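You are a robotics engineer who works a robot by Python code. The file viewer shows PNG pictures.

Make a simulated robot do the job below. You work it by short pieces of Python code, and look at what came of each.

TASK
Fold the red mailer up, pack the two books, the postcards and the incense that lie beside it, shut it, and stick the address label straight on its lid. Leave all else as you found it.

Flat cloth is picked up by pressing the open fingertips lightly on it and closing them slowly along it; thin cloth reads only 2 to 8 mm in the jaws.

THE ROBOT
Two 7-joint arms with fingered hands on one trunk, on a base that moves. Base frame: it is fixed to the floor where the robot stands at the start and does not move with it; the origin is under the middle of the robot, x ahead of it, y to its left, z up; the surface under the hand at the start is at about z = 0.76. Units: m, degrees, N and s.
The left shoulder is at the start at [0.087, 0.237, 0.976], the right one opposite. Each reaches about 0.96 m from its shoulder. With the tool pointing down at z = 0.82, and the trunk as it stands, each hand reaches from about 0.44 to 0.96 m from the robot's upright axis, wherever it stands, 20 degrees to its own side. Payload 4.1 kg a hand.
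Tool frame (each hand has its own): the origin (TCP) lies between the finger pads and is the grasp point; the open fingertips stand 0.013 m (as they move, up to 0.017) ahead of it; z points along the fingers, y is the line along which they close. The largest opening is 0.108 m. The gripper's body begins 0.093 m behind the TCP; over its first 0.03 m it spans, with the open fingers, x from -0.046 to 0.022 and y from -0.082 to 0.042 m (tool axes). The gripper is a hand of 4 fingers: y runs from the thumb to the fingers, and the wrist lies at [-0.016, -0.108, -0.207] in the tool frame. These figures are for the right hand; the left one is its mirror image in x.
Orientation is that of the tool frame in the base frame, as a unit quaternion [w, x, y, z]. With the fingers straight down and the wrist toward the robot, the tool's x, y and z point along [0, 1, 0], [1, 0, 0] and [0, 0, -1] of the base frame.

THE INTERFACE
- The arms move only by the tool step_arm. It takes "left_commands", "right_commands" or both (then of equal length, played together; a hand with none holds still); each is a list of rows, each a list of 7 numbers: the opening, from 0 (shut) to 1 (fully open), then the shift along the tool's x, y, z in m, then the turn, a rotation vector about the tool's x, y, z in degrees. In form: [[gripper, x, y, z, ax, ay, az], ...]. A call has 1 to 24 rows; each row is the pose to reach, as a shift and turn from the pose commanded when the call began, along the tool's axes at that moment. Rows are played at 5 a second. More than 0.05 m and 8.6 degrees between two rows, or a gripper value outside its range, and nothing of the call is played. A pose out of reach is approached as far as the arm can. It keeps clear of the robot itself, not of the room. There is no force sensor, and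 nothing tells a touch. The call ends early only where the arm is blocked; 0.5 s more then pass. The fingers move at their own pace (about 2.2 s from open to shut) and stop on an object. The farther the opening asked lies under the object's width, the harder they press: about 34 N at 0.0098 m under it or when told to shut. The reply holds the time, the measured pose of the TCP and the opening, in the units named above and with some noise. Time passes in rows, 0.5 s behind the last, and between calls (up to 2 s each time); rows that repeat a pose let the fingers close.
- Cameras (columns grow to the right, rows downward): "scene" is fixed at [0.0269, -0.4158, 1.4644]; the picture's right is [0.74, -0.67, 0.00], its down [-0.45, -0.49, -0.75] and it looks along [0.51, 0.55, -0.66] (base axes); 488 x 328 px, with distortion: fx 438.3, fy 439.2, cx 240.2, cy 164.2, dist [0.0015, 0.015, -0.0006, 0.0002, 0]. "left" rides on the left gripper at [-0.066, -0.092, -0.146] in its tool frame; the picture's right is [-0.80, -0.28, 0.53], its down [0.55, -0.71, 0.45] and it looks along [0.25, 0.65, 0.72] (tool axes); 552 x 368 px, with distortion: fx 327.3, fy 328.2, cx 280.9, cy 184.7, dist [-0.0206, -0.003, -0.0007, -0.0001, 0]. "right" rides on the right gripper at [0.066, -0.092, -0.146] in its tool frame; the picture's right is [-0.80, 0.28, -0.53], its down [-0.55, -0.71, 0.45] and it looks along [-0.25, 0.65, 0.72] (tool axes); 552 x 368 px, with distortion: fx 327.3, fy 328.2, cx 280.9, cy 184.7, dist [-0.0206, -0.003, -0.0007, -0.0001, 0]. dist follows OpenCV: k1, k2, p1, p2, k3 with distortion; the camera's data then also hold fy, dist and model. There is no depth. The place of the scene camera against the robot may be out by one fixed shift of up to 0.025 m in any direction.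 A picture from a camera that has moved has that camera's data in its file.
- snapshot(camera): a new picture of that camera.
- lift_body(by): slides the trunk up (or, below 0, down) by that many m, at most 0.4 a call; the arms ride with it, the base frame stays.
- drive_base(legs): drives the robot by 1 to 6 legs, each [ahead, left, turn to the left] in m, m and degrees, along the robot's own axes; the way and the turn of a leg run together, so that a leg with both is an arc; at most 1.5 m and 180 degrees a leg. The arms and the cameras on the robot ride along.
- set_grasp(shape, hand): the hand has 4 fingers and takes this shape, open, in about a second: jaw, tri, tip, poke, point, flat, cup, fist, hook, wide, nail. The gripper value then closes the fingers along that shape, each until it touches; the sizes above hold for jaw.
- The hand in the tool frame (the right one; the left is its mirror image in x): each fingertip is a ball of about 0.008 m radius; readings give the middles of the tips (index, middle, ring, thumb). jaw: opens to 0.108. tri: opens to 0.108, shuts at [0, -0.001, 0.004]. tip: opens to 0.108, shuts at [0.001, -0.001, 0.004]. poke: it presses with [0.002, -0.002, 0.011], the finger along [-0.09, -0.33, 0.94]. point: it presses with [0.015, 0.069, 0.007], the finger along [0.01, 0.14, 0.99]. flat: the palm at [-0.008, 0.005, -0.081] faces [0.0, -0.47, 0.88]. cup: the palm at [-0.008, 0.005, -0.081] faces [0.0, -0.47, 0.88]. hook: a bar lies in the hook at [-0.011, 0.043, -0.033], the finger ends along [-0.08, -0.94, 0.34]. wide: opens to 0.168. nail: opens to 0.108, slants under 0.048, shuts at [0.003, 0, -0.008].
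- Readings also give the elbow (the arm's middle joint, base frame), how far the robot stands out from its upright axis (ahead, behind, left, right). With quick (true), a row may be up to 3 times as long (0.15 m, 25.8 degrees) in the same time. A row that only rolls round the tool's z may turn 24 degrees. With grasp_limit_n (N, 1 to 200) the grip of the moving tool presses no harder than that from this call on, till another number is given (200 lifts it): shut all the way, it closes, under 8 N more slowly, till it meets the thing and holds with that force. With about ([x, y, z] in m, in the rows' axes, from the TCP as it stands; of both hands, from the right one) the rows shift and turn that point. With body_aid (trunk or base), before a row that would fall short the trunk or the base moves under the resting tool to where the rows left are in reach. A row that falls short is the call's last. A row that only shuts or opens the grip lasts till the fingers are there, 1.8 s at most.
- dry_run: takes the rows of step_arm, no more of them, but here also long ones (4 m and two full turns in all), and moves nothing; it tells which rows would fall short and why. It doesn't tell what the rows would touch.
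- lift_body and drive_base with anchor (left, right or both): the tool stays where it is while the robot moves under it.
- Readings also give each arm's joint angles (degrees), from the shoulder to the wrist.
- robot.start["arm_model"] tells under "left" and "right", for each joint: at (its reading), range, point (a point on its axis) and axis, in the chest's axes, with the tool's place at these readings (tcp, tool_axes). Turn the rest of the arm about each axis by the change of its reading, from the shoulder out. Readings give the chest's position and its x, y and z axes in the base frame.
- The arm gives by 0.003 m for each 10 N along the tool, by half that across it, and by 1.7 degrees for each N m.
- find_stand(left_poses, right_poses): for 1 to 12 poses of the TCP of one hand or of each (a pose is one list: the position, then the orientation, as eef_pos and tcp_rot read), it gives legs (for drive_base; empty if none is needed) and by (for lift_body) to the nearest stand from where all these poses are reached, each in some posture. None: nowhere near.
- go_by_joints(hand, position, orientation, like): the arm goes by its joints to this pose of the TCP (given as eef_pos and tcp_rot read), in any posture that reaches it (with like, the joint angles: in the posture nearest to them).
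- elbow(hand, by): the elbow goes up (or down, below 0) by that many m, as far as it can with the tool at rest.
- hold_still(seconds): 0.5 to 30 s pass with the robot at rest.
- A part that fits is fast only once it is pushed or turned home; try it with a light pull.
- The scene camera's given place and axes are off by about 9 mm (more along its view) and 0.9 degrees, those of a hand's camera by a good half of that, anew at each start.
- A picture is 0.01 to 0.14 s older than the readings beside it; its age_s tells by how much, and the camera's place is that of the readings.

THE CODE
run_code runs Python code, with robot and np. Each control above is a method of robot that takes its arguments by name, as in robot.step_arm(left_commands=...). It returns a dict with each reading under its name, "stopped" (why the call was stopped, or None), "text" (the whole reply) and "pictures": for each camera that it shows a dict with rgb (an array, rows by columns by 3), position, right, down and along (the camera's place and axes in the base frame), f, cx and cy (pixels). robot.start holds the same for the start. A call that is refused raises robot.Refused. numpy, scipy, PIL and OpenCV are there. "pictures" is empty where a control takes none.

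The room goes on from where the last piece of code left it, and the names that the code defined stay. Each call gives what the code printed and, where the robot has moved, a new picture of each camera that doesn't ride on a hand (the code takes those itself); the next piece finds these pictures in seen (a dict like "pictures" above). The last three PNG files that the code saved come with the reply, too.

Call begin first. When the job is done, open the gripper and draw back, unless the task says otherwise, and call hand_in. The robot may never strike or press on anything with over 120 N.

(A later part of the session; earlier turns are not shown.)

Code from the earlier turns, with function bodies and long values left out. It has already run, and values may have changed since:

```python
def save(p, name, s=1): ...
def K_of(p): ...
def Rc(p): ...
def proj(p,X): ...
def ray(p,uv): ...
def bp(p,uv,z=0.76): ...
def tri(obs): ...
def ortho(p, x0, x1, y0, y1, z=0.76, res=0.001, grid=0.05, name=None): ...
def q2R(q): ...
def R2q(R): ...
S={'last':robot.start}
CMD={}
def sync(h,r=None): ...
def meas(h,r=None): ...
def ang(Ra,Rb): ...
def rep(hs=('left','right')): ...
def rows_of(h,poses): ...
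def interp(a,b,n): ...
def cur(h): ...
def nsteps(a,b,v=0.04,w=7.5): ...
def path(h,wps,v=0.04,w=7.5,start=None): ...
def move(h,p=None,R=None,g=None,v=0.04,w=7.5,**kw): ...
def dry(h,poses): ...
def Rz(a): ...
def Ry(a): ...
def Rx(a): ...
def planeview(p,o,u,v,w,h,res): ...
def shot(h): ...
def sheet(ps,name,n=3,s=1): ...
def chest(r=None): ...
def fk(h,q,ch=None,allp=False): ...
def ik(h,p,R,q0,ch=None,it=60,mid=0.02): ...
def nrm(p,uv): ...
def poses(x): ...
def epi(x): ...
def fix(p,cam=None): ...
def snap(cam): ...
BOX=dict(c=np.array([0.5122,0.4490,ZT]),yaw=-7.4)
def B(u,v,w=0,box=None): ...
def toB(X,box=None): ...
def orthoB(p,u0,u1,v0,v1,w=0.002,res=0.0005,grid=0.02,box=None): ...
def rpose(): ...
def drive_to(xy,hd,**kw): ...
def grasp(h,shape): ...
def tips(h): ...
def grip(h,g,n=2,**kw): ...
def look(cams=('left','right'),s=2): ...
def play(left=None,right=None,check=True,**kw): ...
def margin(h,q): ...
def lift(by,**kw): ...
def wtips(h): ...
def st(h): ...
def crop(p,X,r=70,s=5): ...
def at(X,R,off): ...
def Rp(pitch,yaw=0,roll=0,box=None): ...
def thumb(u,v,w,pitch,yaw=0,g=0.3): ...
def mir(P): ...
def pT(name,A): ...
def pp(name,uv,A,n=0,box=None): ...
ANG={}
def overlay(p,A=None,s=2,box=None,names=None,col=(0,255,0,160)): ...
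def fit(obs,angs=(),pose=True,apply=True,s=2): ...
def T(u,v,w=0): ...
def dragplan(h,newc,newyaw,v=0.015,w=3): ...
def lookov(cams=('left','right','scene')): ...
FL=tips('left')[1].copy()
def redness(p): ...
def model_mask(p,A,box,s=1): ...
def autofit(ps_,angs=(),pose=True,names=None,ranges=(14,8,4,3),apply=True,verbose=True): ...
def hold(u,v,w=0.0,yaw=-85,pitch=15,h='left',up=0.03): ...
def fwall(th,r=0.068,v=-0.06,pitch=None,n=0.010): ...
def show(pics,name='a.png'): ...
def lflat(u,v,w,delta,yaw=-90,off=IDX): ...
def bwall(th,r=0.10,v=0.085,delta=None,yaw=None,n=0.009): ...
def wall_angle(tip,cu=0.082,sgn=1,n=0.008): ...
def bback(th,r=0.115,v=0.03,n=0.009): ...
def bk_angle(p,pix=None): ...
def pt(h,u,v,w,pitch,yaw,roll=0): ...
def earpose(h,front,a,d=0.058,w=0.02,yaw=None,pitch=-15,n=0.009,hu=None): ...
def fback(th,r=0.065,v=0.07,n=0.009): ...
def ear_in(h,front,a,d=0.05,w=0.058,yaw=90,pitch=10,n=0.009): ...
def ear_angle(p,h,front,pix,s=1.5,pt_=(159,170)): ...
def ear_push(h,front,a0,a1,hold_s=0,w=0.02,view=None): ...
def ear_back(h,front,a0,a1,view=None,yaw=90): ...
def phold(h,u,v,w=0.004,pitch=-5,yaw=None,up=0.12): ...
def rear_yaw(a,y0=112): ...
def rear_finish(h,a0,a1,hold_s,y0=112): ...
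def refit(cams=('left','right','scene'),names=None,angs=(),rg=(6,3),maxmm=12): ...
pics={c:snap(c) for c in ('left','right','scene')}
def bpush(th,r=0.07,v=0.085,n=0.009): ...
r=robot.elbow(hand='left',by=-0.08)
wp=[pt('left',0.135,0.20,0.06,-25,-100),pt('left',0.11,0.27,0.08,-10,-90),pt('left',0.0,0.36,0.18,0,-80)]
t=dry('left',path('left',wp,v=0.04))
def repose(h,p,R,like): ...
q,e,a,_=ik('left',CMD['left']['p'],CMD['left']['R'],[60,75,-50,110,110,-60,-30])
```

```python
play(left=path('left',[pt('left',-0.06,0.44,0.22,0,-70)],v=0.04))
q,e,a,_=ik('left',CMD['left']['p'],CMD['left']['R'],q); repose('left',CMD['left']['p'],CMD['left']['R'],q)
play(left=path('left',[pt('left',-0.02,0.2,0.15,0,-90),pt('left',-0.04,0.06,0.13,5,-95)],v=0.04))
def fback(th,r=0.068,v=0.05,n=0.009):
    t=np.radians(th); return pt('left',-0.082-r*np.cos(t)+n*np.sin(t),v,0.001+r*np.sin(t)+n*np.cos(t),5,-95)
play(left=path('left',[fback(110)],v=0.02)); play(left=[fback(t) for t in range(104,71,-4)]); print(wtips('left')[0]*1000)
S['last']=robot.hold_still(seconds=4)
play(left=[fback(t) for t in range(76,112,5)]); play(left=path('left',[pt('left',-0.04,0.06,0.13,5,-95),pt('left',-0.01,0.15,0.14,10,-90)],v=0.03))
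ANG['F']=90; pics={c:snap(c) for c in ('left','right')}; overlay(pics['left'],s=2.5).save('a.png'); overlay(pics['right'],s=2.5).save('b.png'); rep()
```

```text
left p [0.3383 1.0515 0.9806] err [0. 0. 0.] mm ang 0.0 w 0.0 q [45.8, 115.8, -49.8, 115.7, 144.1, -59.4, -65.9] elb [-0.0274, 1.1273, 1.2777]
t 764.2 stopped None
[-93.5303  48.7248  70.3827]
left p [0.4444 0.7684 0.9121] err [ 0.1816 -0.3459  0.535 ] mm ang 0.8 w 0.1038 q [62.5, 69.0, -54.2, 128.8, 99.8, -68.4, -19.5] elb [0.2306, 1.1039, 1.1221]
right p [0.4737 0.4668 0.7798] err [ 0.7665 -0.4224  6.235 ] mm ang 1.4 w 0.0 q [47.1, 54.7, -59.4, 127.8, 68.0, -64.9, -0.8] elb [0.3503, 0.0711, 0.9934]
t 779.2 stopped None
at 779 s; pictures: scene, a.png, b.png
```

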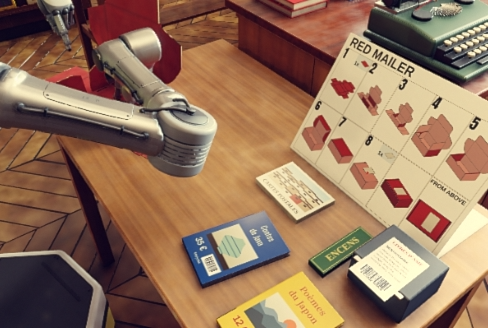

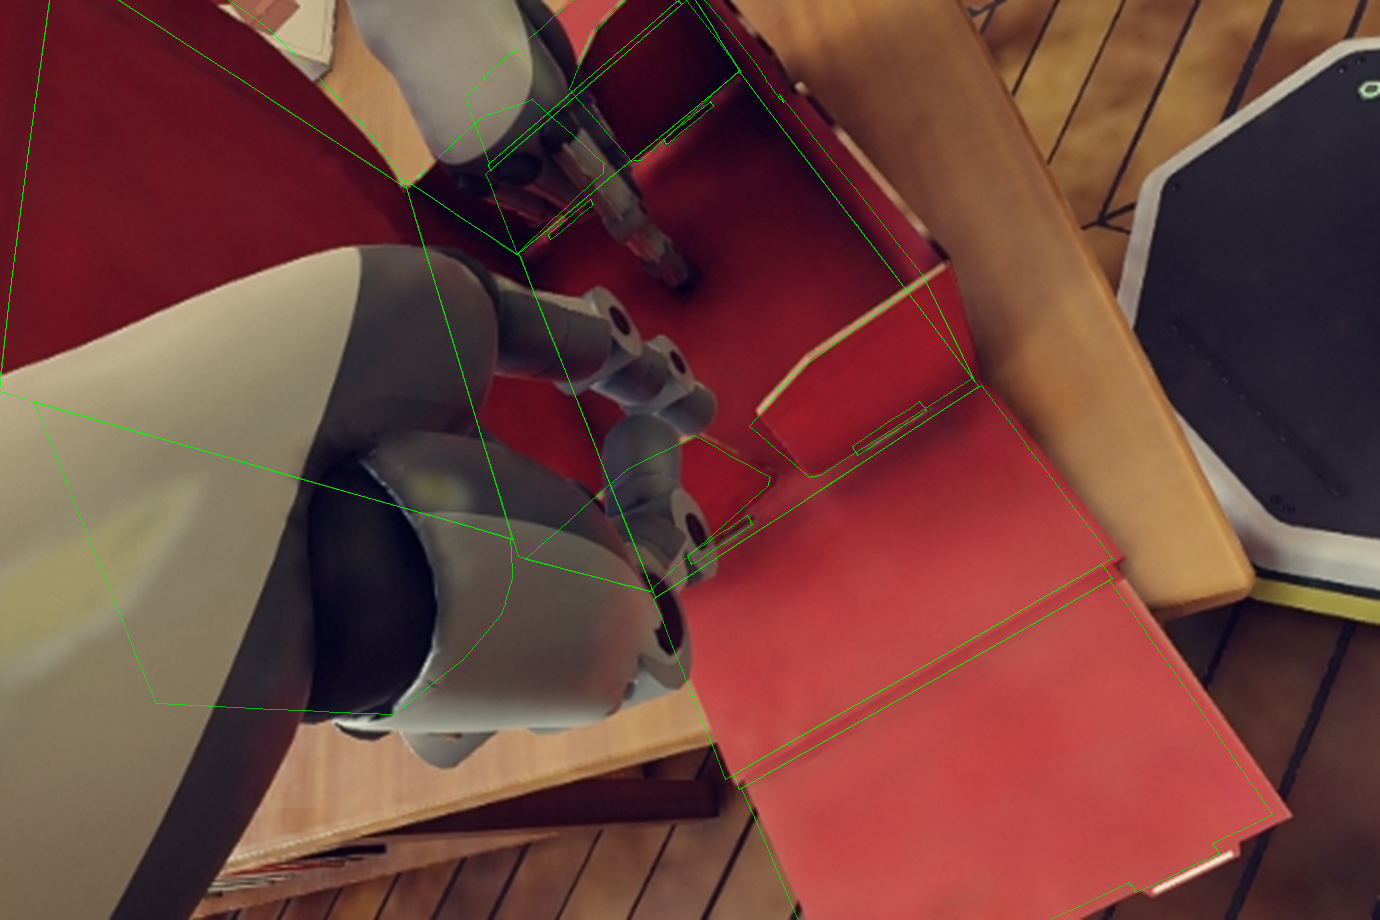

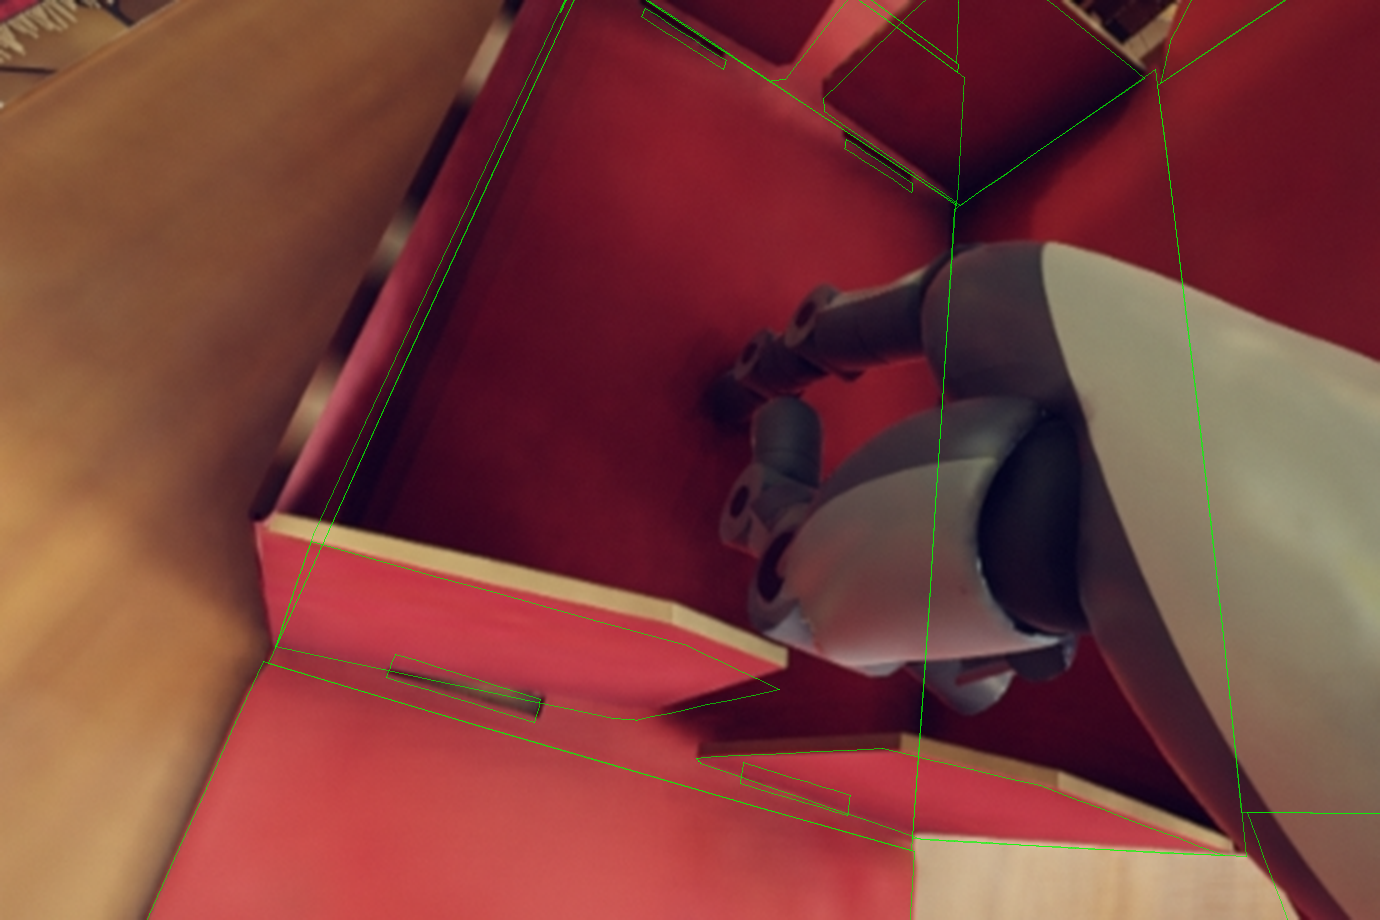

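```python
ANG['F']=85; pics=refit(cams=('left','right'))
play(left=path('left',[pt('left',-0.01,0.32,0.16,0,-90)],v=0.04))
grasp('left','flat'); S['last']=robot.hold_still(seconds=2.0); print(tips('left'))
def fl(h,u,v,w,delta,yaw=90):
    s=1 if h=='left' else -1; R=Rp(-28+delta,-s*yaw); return (at(B(u,s*v,w),R,FL*[s,1,1]),R,1.0)
def side(h,th,r=0.14,u=0.0,n=0.009,delta=None):
    t=np.radians(th); return fl(h,u,0.121+r*np.cos(t)+n*np.sin(t),0.001+r*np.sin(t)-n*np.cos(t),np.interp(th,[0,90],[6,25]) if delta is None else delta,85)
wp=[fl('left',0,0.34,0.08,10,85),fl('left',0,0.33,-0.025,6,85),side('left',-7)]
print(dry('left',wp+[side('left',45),side('left',90)]))
play(left=path('left',wp,v=0.035)); print(wtips('left')*1000); rep(['left'])
play(left=[side('left',t) for t in range(-3,61,4)])
ANG['SL']=56; pics={c:snap(c) for c in ('left','right','scene')}; show(pics)
```

```text
autofit T [-64.4  97.7   0. ] yaw 6.46 {} n 33 med 0.37
[[-0.0128  0.1039 -0.0278]
 [ 0.0119  0.1154 -0.0209]
 [ 0.0359  0.1046 -0.0262]
 [-0.0135  0.0536 -0.0294]]
every row is in reach
left fingertips at the last pose, as now bent (base frame): [[0.42, 0.687, 0.908], [0.447, 0.681, 0.903], [0.468, 0.696, 0.907], [0.409, 0.736, 0.908]]
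[[-26.6696 265.4738 -23.2046]
 [ -0.9911 254.2497 -25.3455]
 [ 21.9694 268.1403 -24.5731]
 [-31.2141 312.465  -40.6491]]
left p [0.4004 0.9016 0.6719] err [-0.295  -3.1041 -0.9116] mm ang 0.4 w 0.1038 q [24.6, 71.4, -48.2, 97.1, 136.8, -51.5, -92.8] elb [0.0974, 1.1349, 1.0103]
t 786.6 stopped None
at 791 s; pictures: scene, a.png
```

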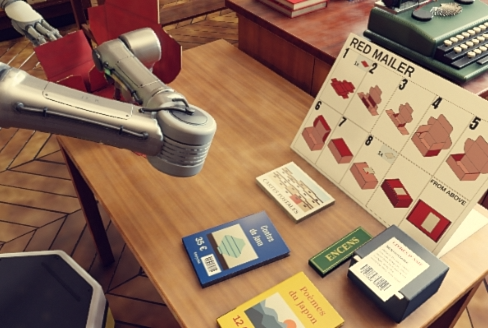

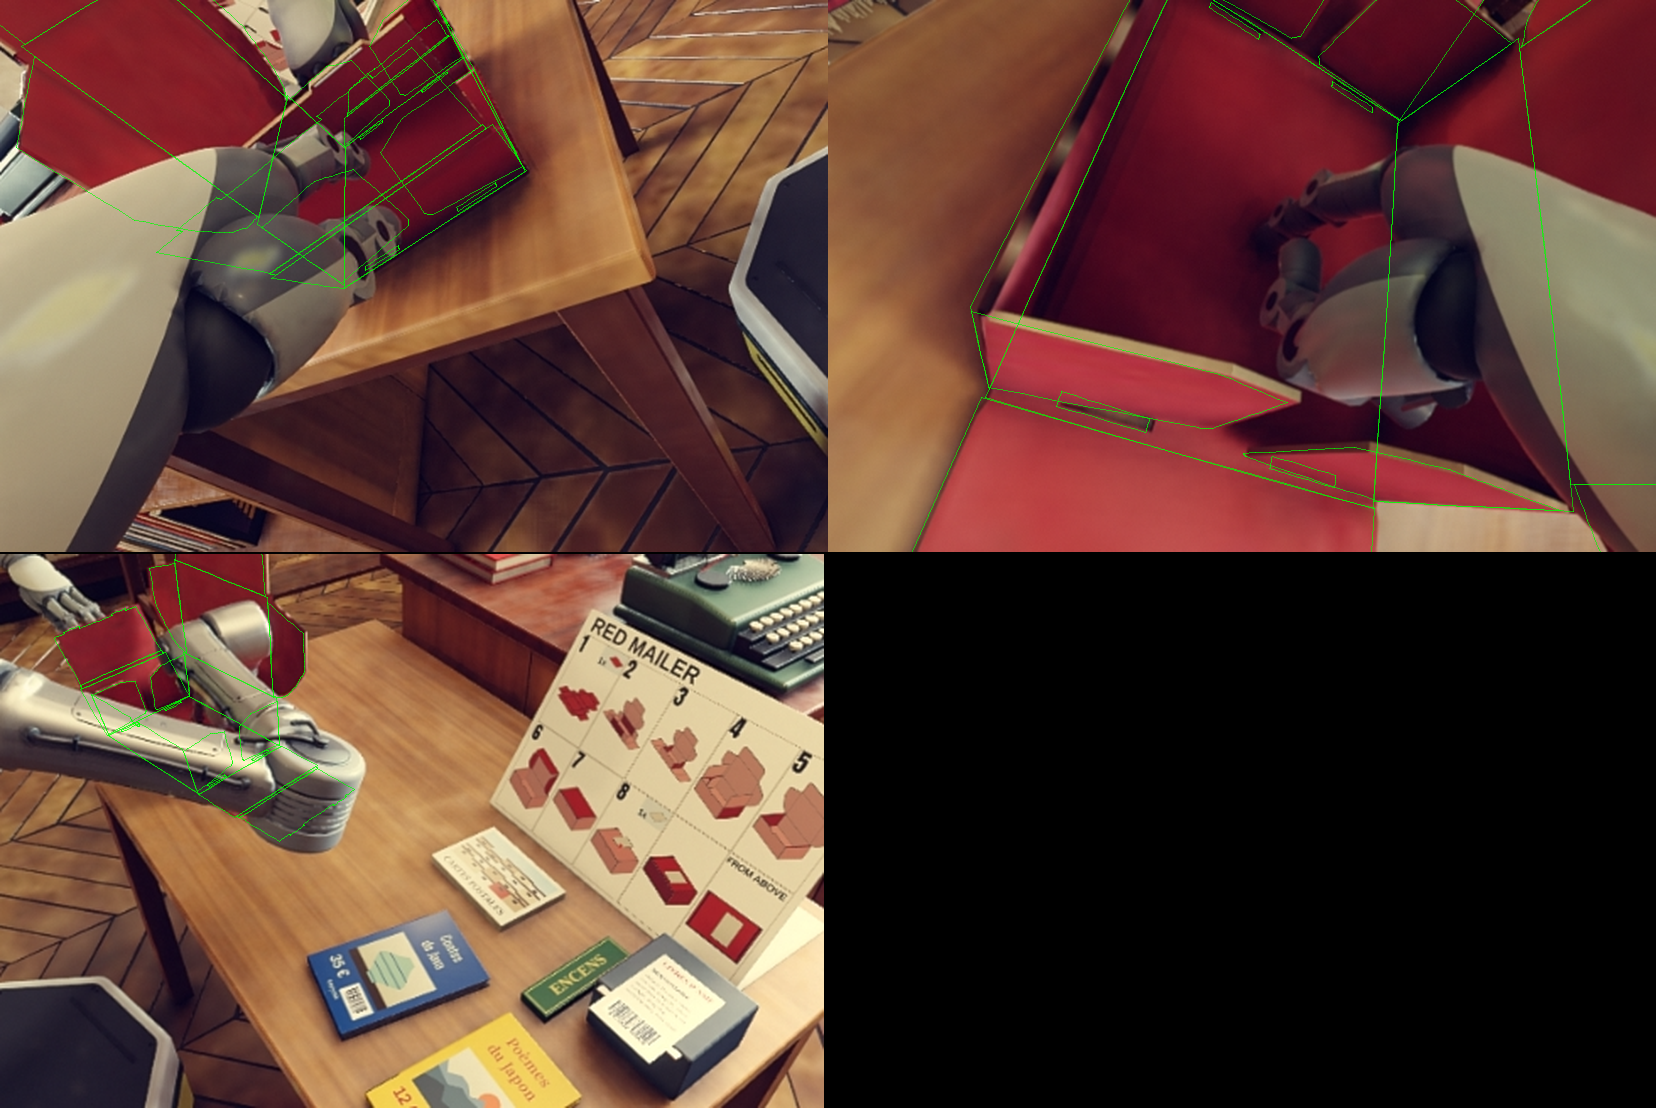

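```python
def overpt(psi,rho=0.056,n=0.009):
    t=np.radians(psi); cv=np.interp(psi,[0,180],[0.121,0.115]); cw=0.0855
    return cv-rho*np.sin(t)+n*np.cos(t), cw+rho*np.cos(t)+n*np.sin(t)
def over(h,psi,rho=0.056,u=0.0):
    v,w=overpt(psi,rho); return fl(h,u,v,w,np.interp(psi,[0,90,130],[25,42,58]),85)
play(left=[side('left',t) for t in range(63,91,4)]); ANG['SL']=88; p0=snap('left'); pr0=snap('right')
play(left=[over('left',t) for t in range(0,46,6)]); print(wtips('left')[1]*1000, overpt(42), wtips('right')[0]*1000)
ims=[overlay(p0,s=1.5)]
ANG.update(SL=90,GL=20,IL=20); ims+=[overlay(snap('left'),s=1.5),overlay(snap('right'),s=1.5),overlay(snap('scene'),s=1.69)]; sheet(ims,'a.png',2)
```

```text
[  0.4356  86.2698 137.3099] (np.float64(0.08881698947320049), np.float64(0.1331382856839638)) [  3.7831 -17.74    10.2638]
at 795 s; pictures: scene, a.png
```

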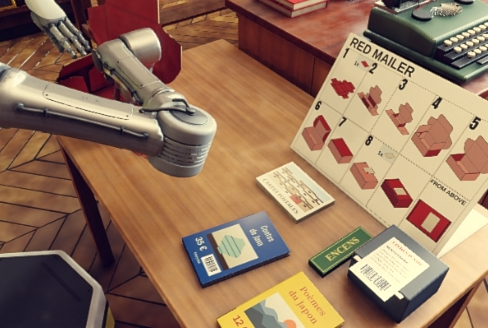

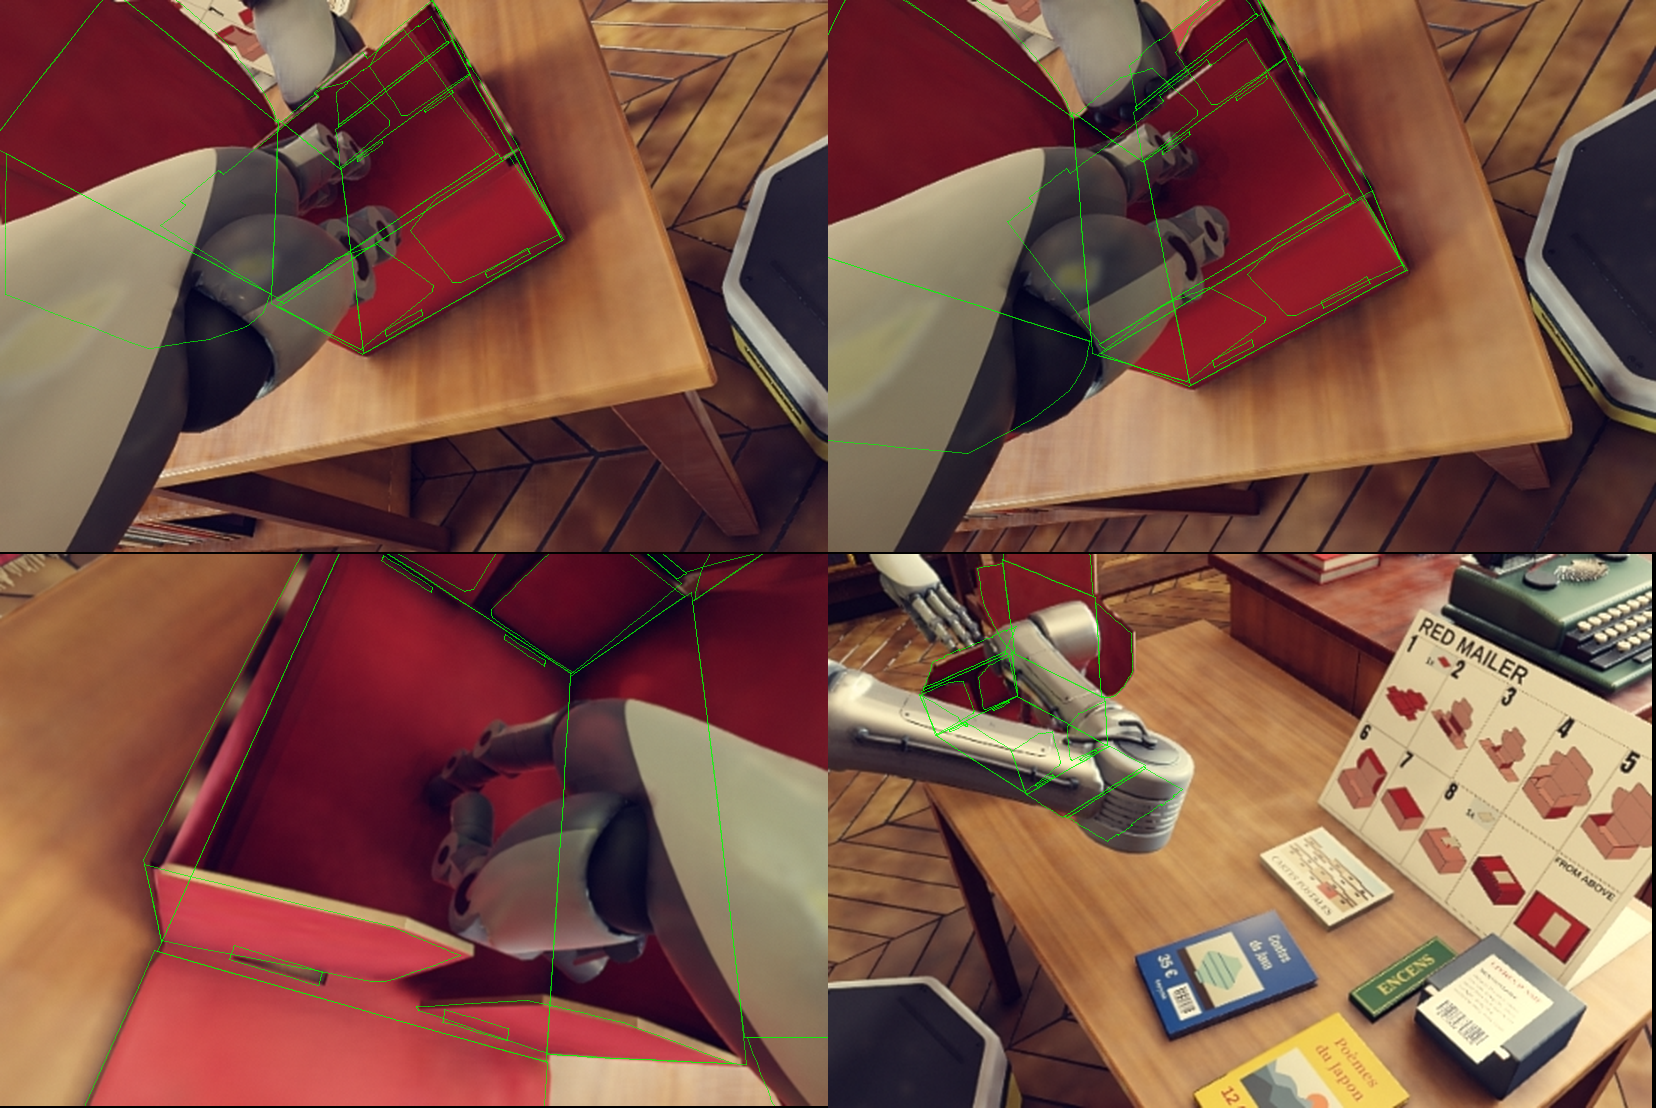

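```python
play(left=[over('left',t) for t in range(48,85,6)]); p0=snap('left')
ims=[overlay(p0,{**ANG,'GL':42,'IL':42},s=1.5)]
play(left=[over('left',t) for t in range(90,115,6)]); print(wtips('left')[1]*1000, overpt(114), wtips('right')[0]*1000)
ANG.update(SL=90,GL=56,IL=56); ims+=[overlay(snap('left'),s=1.5),overlay(snap('right'),s=1.5),overlay(snap('scene'),s=1.69)]; sheet(ims,'a.png',2)
```

```text
[-0.0589 56.8722 76.8409] (np.float64(0.06238082458433215), np.float64(0.0709446571065386)) [  1.6457 -19.234    9.9031]
at 799 s; pictures: scene, a.png
```

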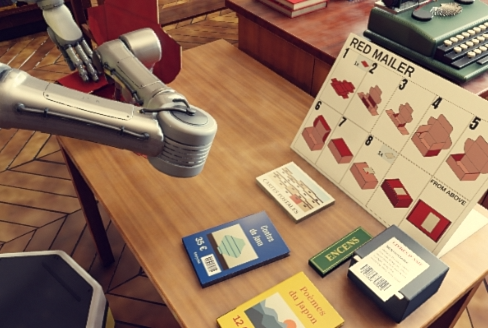

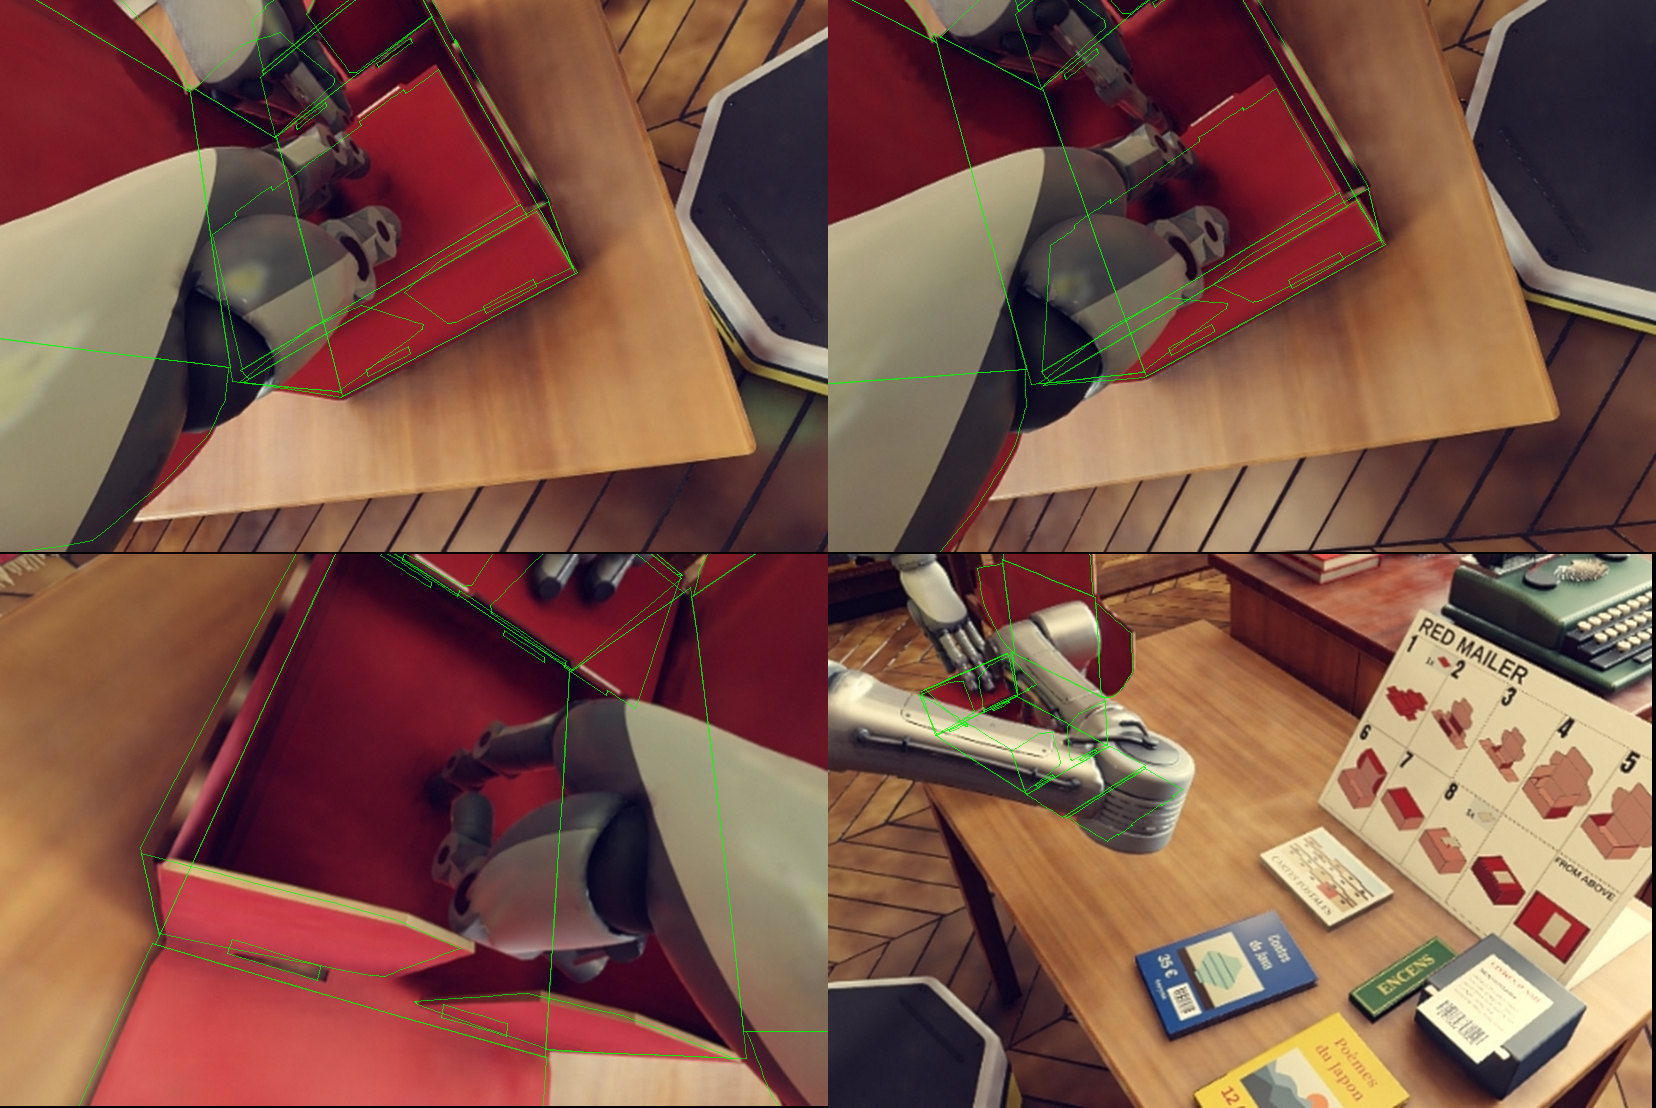

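```python
play(left=[over('left',t) for t in range(119,135,5)]); ANG['F']=87
ANG.update(GL=64,IL=64); ims=[overlay(snap('left'),s=1.5),overlay(snap('right'),s=1.5)]
S['last']=robot.hold_still(seconds=25)
play(left=[over('left',t,rho=0.056+0.01*(t<100)) for t in range(128,30,-8)])
play(left=path('left',[fl('left',0,0.13,0.19,40,85),fl('left',-0.03,0.24,0.17,40,80)],v=0.03))
ANG.update(SL=70,GL=45,IL=45); pics={c:snap(c) for c in ('left','right','scene')}
ims+=[overlay(pics['left'],s=1.5),overlay(pics['scene'],s=1.69)]; sheet(ims,'a.png',2); save(pics['left'],'b.png',2.5)
```

```text
at 830 s; pictures: scene, a.png, b.png
```

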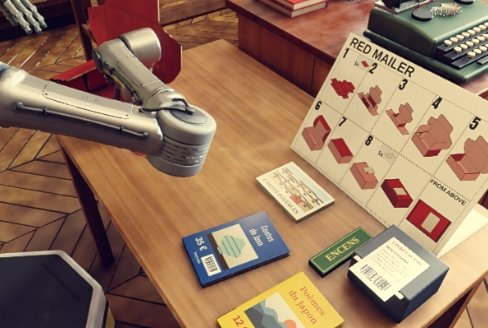

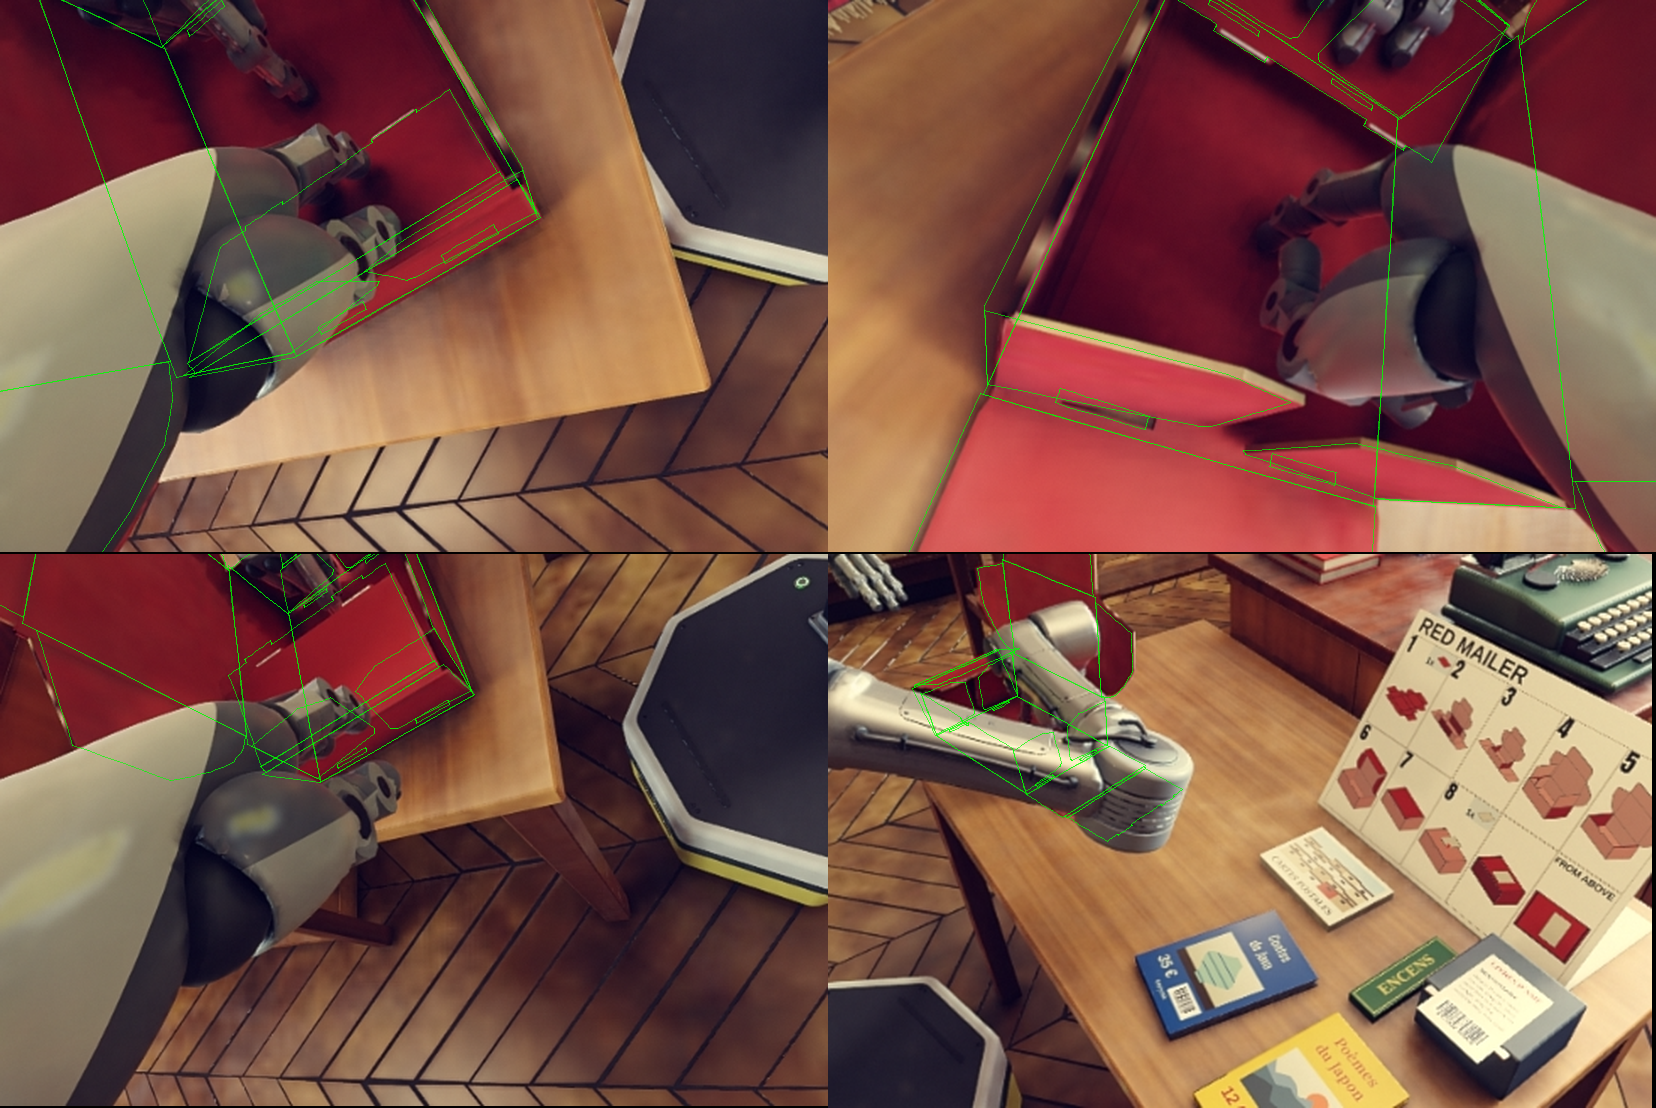

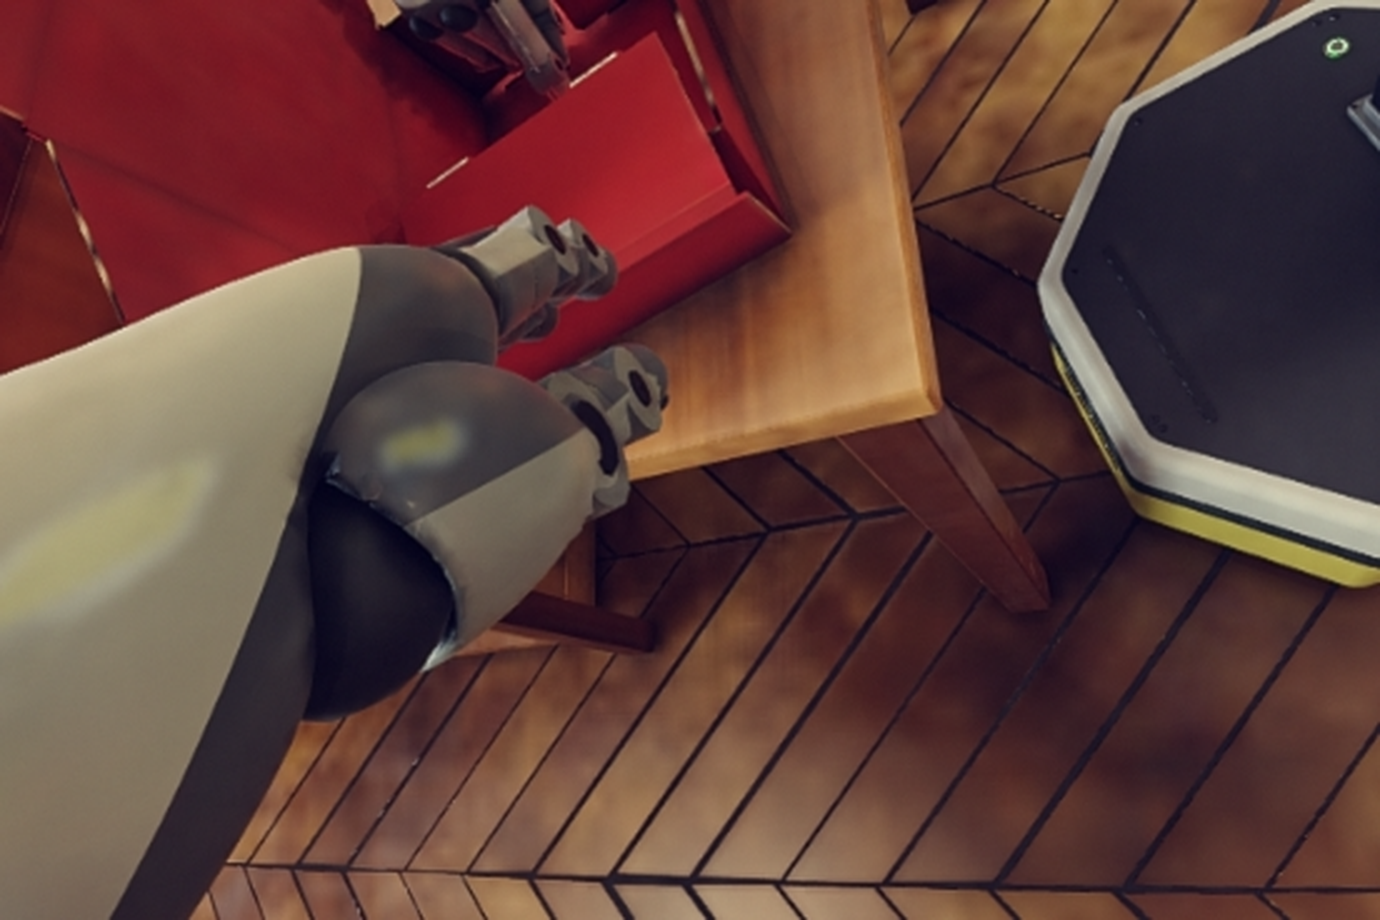

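```python
play(left=path('left',[(B(-0.005,0.20,0.19),Rp(-20,-90))],v=0.03))
grasp('left','jaw'); grip('left',0.7,3); S['last']=robot.hold_still(seconds=1.0); print(tips('left'))
def jaw2(h,F,Th,u=-0.005):
    """finger and thumb centres as (|v|,w)"""
    s=1 if h=='left' else -1; F=np.array(F); Th=np.array(Th); d=F-Th; L=np.linalg.norm(d)
    pitch=-np.degrees(np.arctan2(d[1],-d[0])); R=Rp(pitch,-90*s); m=(F+Th)/2
    return (at(B(u,s*m[0],m[1]),R,[0,0,0.0035]),R,float(np.clip((L/2-0.0085)/0.053,0,1)))
def jpath(h,keys,n=3):
    out=[]
    for (F0,T0),(F1,T1) in zip(keys[:-1],keys[1:]):
        for t in np.arange(1,n+1)/n: out.append(jaw2(h,np.array(F0)*(1-t)+np.array(F1)*t,np.array(T0)*(1-t)+np.array(T1)*t))
    return out
K0=((0.094,0.125),(0.168,0.072))
play(left=path('left',[jaw2('left',(0.11,0.17),(0.184,0.117)),jaw2('left',*K0)],v=0.025)); print(wtips('left')*1000); p0=snap('left')
KS=[K0,((0.078,0.116),(0.148,0.070)),((0.063,0.103),(0.131,0.067)),(overpt(110,0.052),(0.131,0.058)),(overpt(135,0.052),(0.131,0.048))]
play(left=jpath('left',KS,4)); print(wtips('left')*1000)
sheet([overlay(p0,s=1.5)]+[overlay(snap(c),{**ANG,'SL':90,'GL':67,'IL':67,'F':89},s=1.5) for c in ('left','right')],'a.png',2); rep()
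```

```text
[[-0.0089  0.045   0.0036]
 [ 0.0105  0.0461  0.0038]
 [ 0.0277  0.046   0.0003]
 [ 0.0048 -0.0458  0.0022]]
[[-15.1362  92.523  125.7654]
 [  4.2604  91.3992 126.1064]
 [ 21.4919  93.4197 128.7701]
 [ -1.3678 167.0421  73.8845]]
[[-12.7707  75.5611  57.6835]
 [  5.7352  76.1964  59.054 ]
 [ 22.8538  79.1342  62.6572]
 [ -1.5432 128.275   53.0771]]
left p [0.4454 0.6546 0.819 ] err [ 1.0204 -0.9889  3.979 ] mm ang 0.3 w 0.0388 q [67.3, 61.3, -81.3, 127.8, 85.8, -33.5, -14.8] elb [0.2721, 1.0722, 1.1081]
right p [0.4739 0.4677 0.7799] err [0.9665 0.4776 6.335 ] mm ang 1.4 w 0.0001 q [46.8, 54.6, -59.6, 127.6, 67.5, -64.5, -0.9] elb [0.3462, 0.0741, 0.9948]
t 840.9 stopped None
at 841 s; pictures: scene, a.png
```

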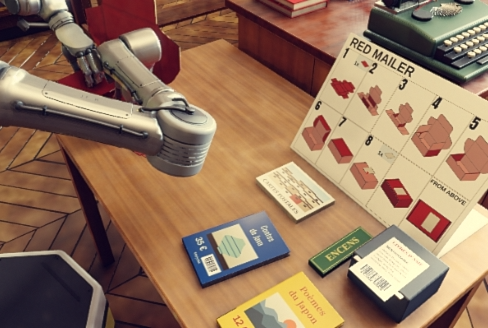

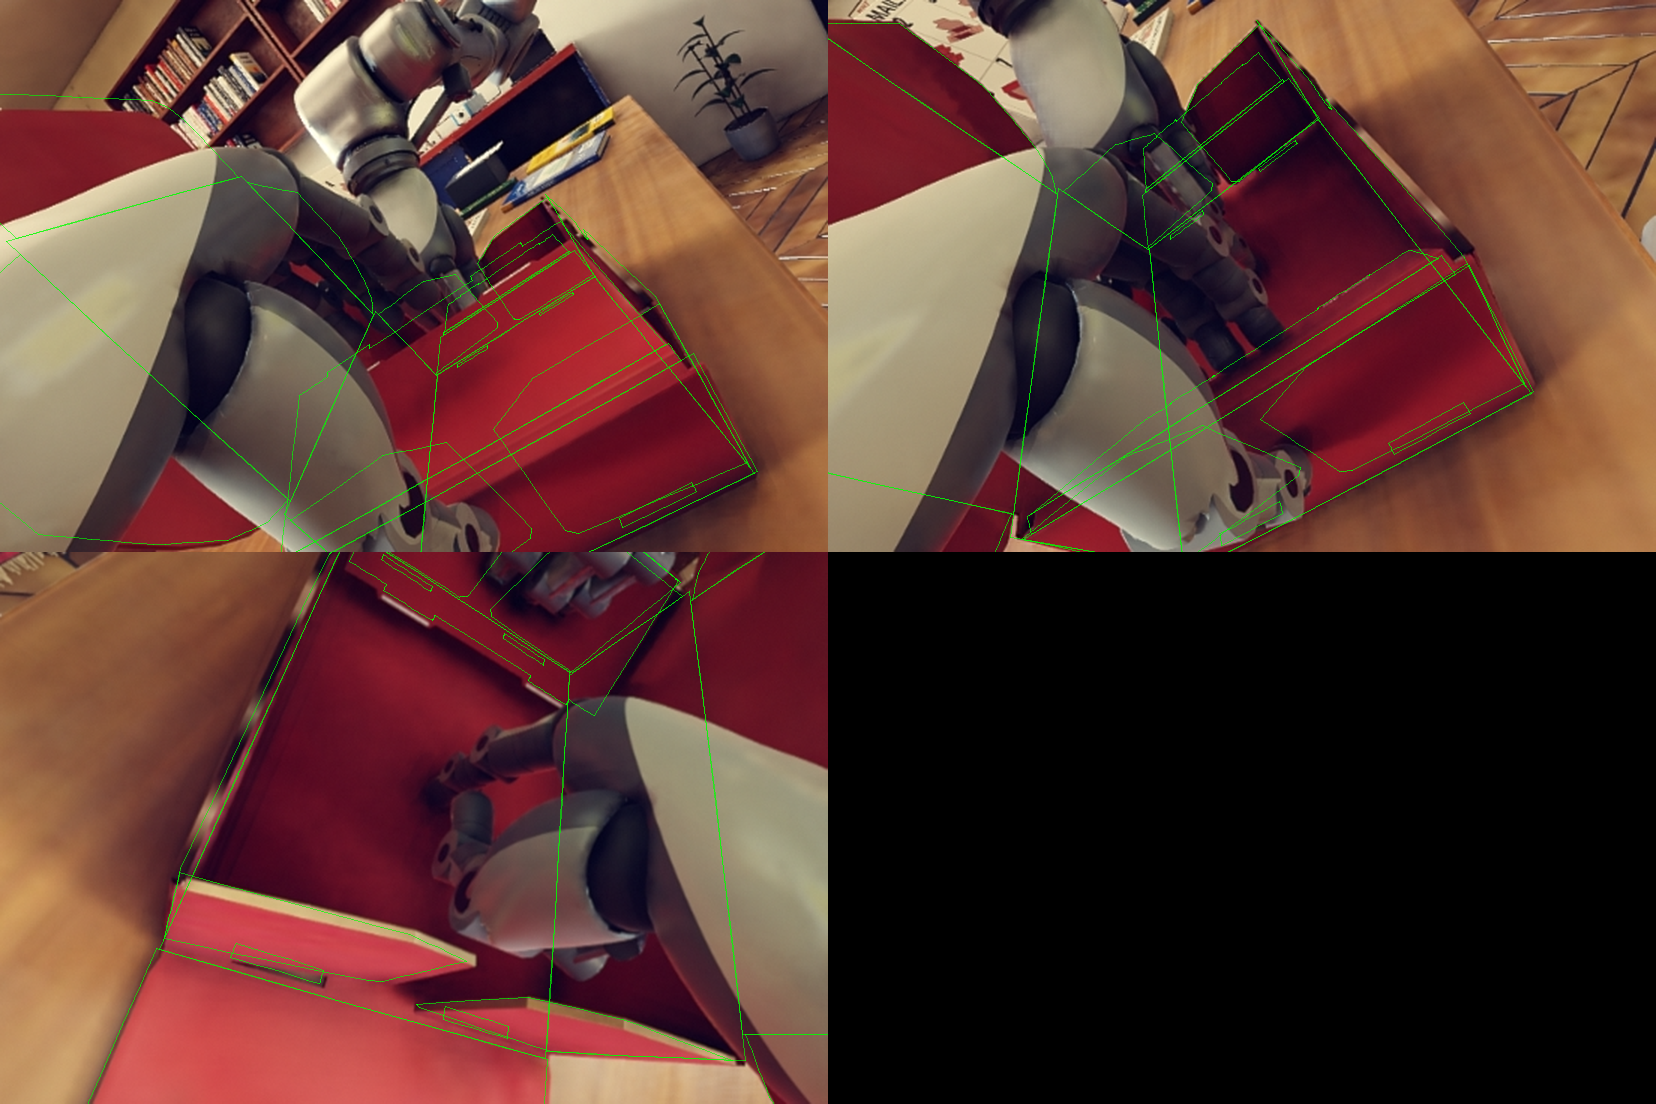

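```python
import inspect
print(BOX, ANG)
ps=[snap(c) for c in ['scene','left','right']]
for p,c in zip(ps,['scene','left','right']): save(p,c+'_now.png',2)
```

```text
{'c': array([0.4609, 0.5542, 0.76  ]), 'yaw': np.float64(6.463962014191453)} {'F': 87, 'Bk': 85, 'eBL': 96, 'lid': 0, 'eFR': 95, 'eFL': 91, 'eBR': 91, 'SL': 70, 'GL': 45, 'IL': 45}
at 841 s; pictures: scene_now.png, left_now.png, right_now.png
```

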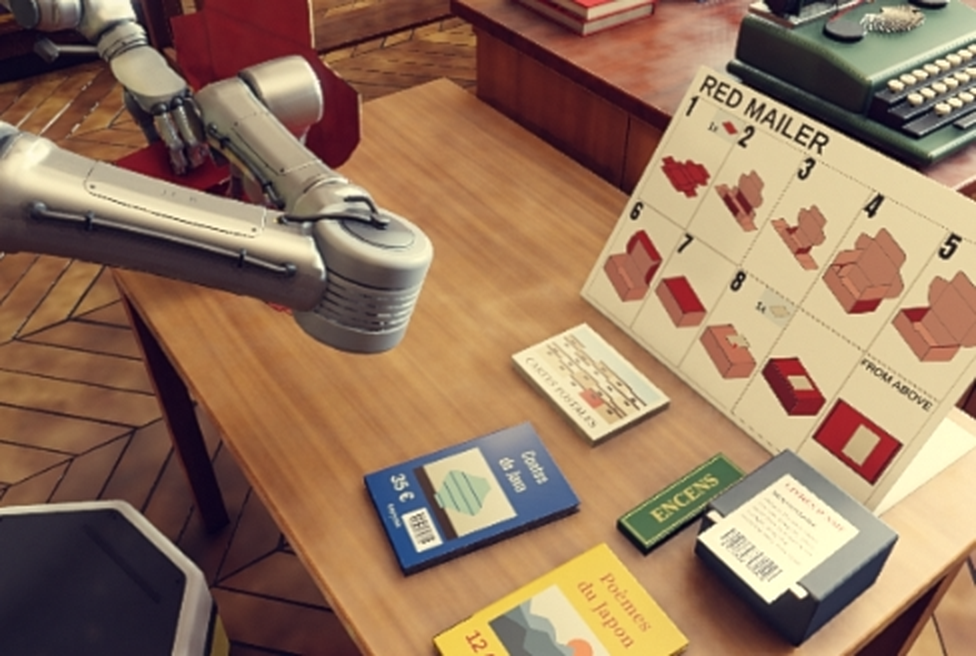

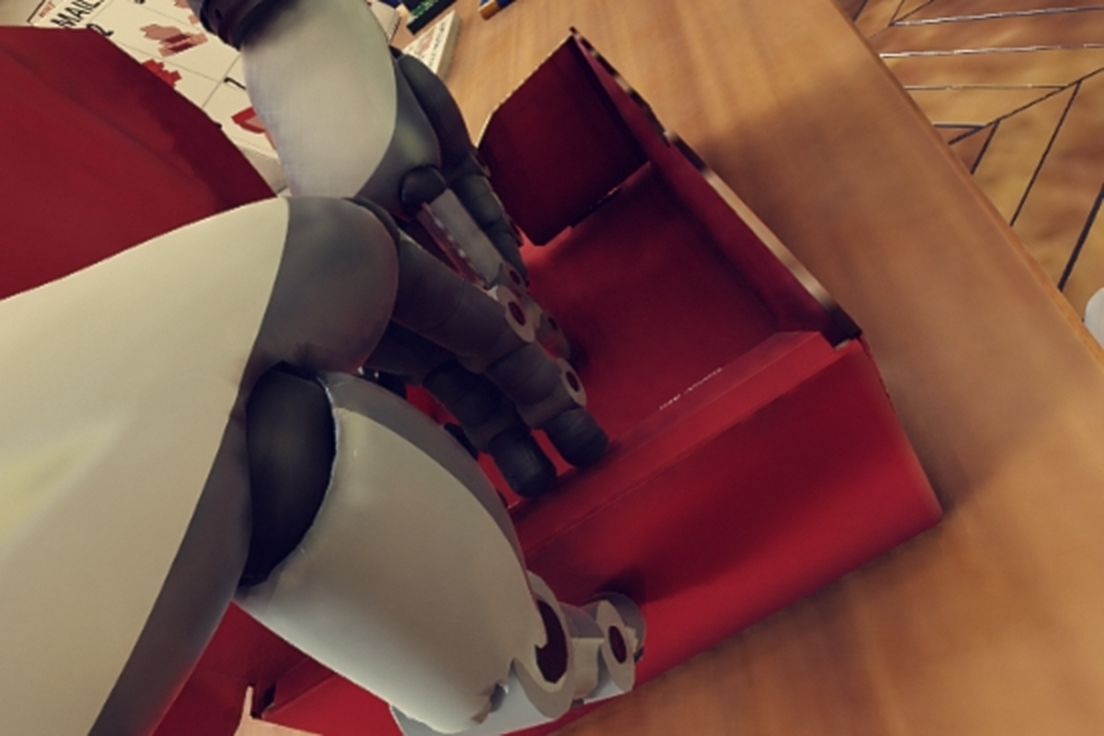

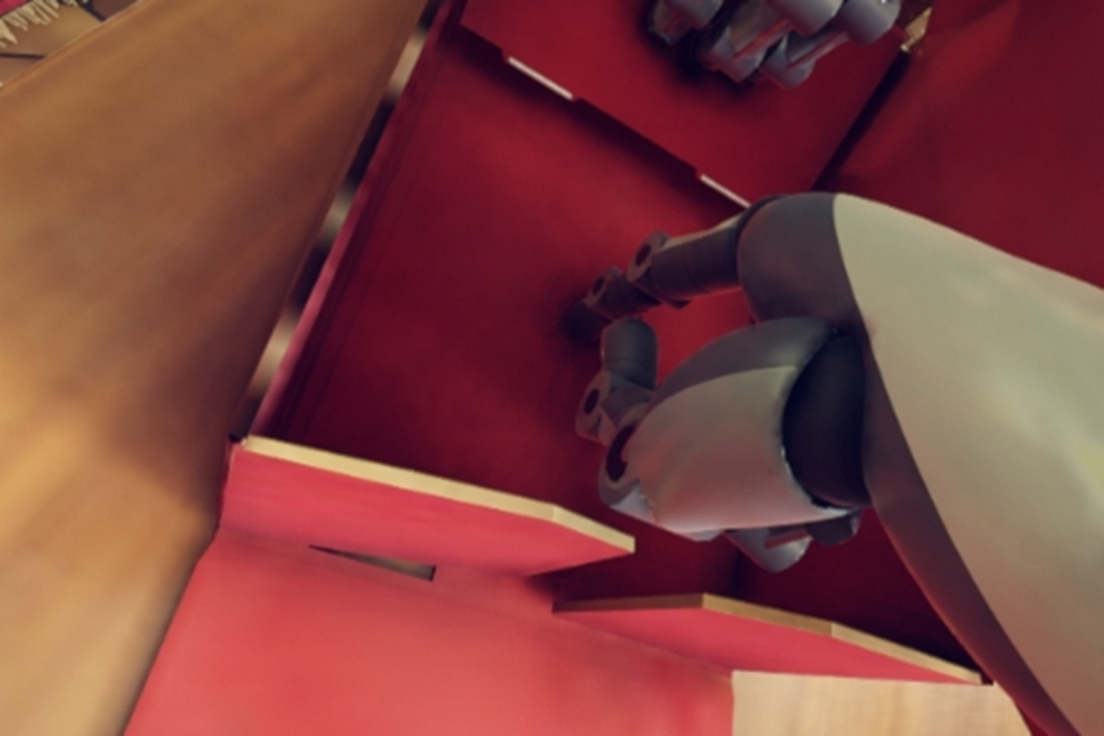

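```python
keys=[(overpt(135,0.052),(0.131,0.048)),((0.0895,0.04),(0.131,0.038))]
play(left=jpath('left',keys,4)); grip('left',CMD['left']['g'],3)
print((wtips('left')*1000).round(1))
pics=look()
```

```text
[[-13.3  90.4  43.7]
 [  5.   89.   43. ]
 [ 21.8  88.5  46.5]
 [ -4.6 127.5  42.1]]
at 843 s; pictures: scene, left.png, right.png
```

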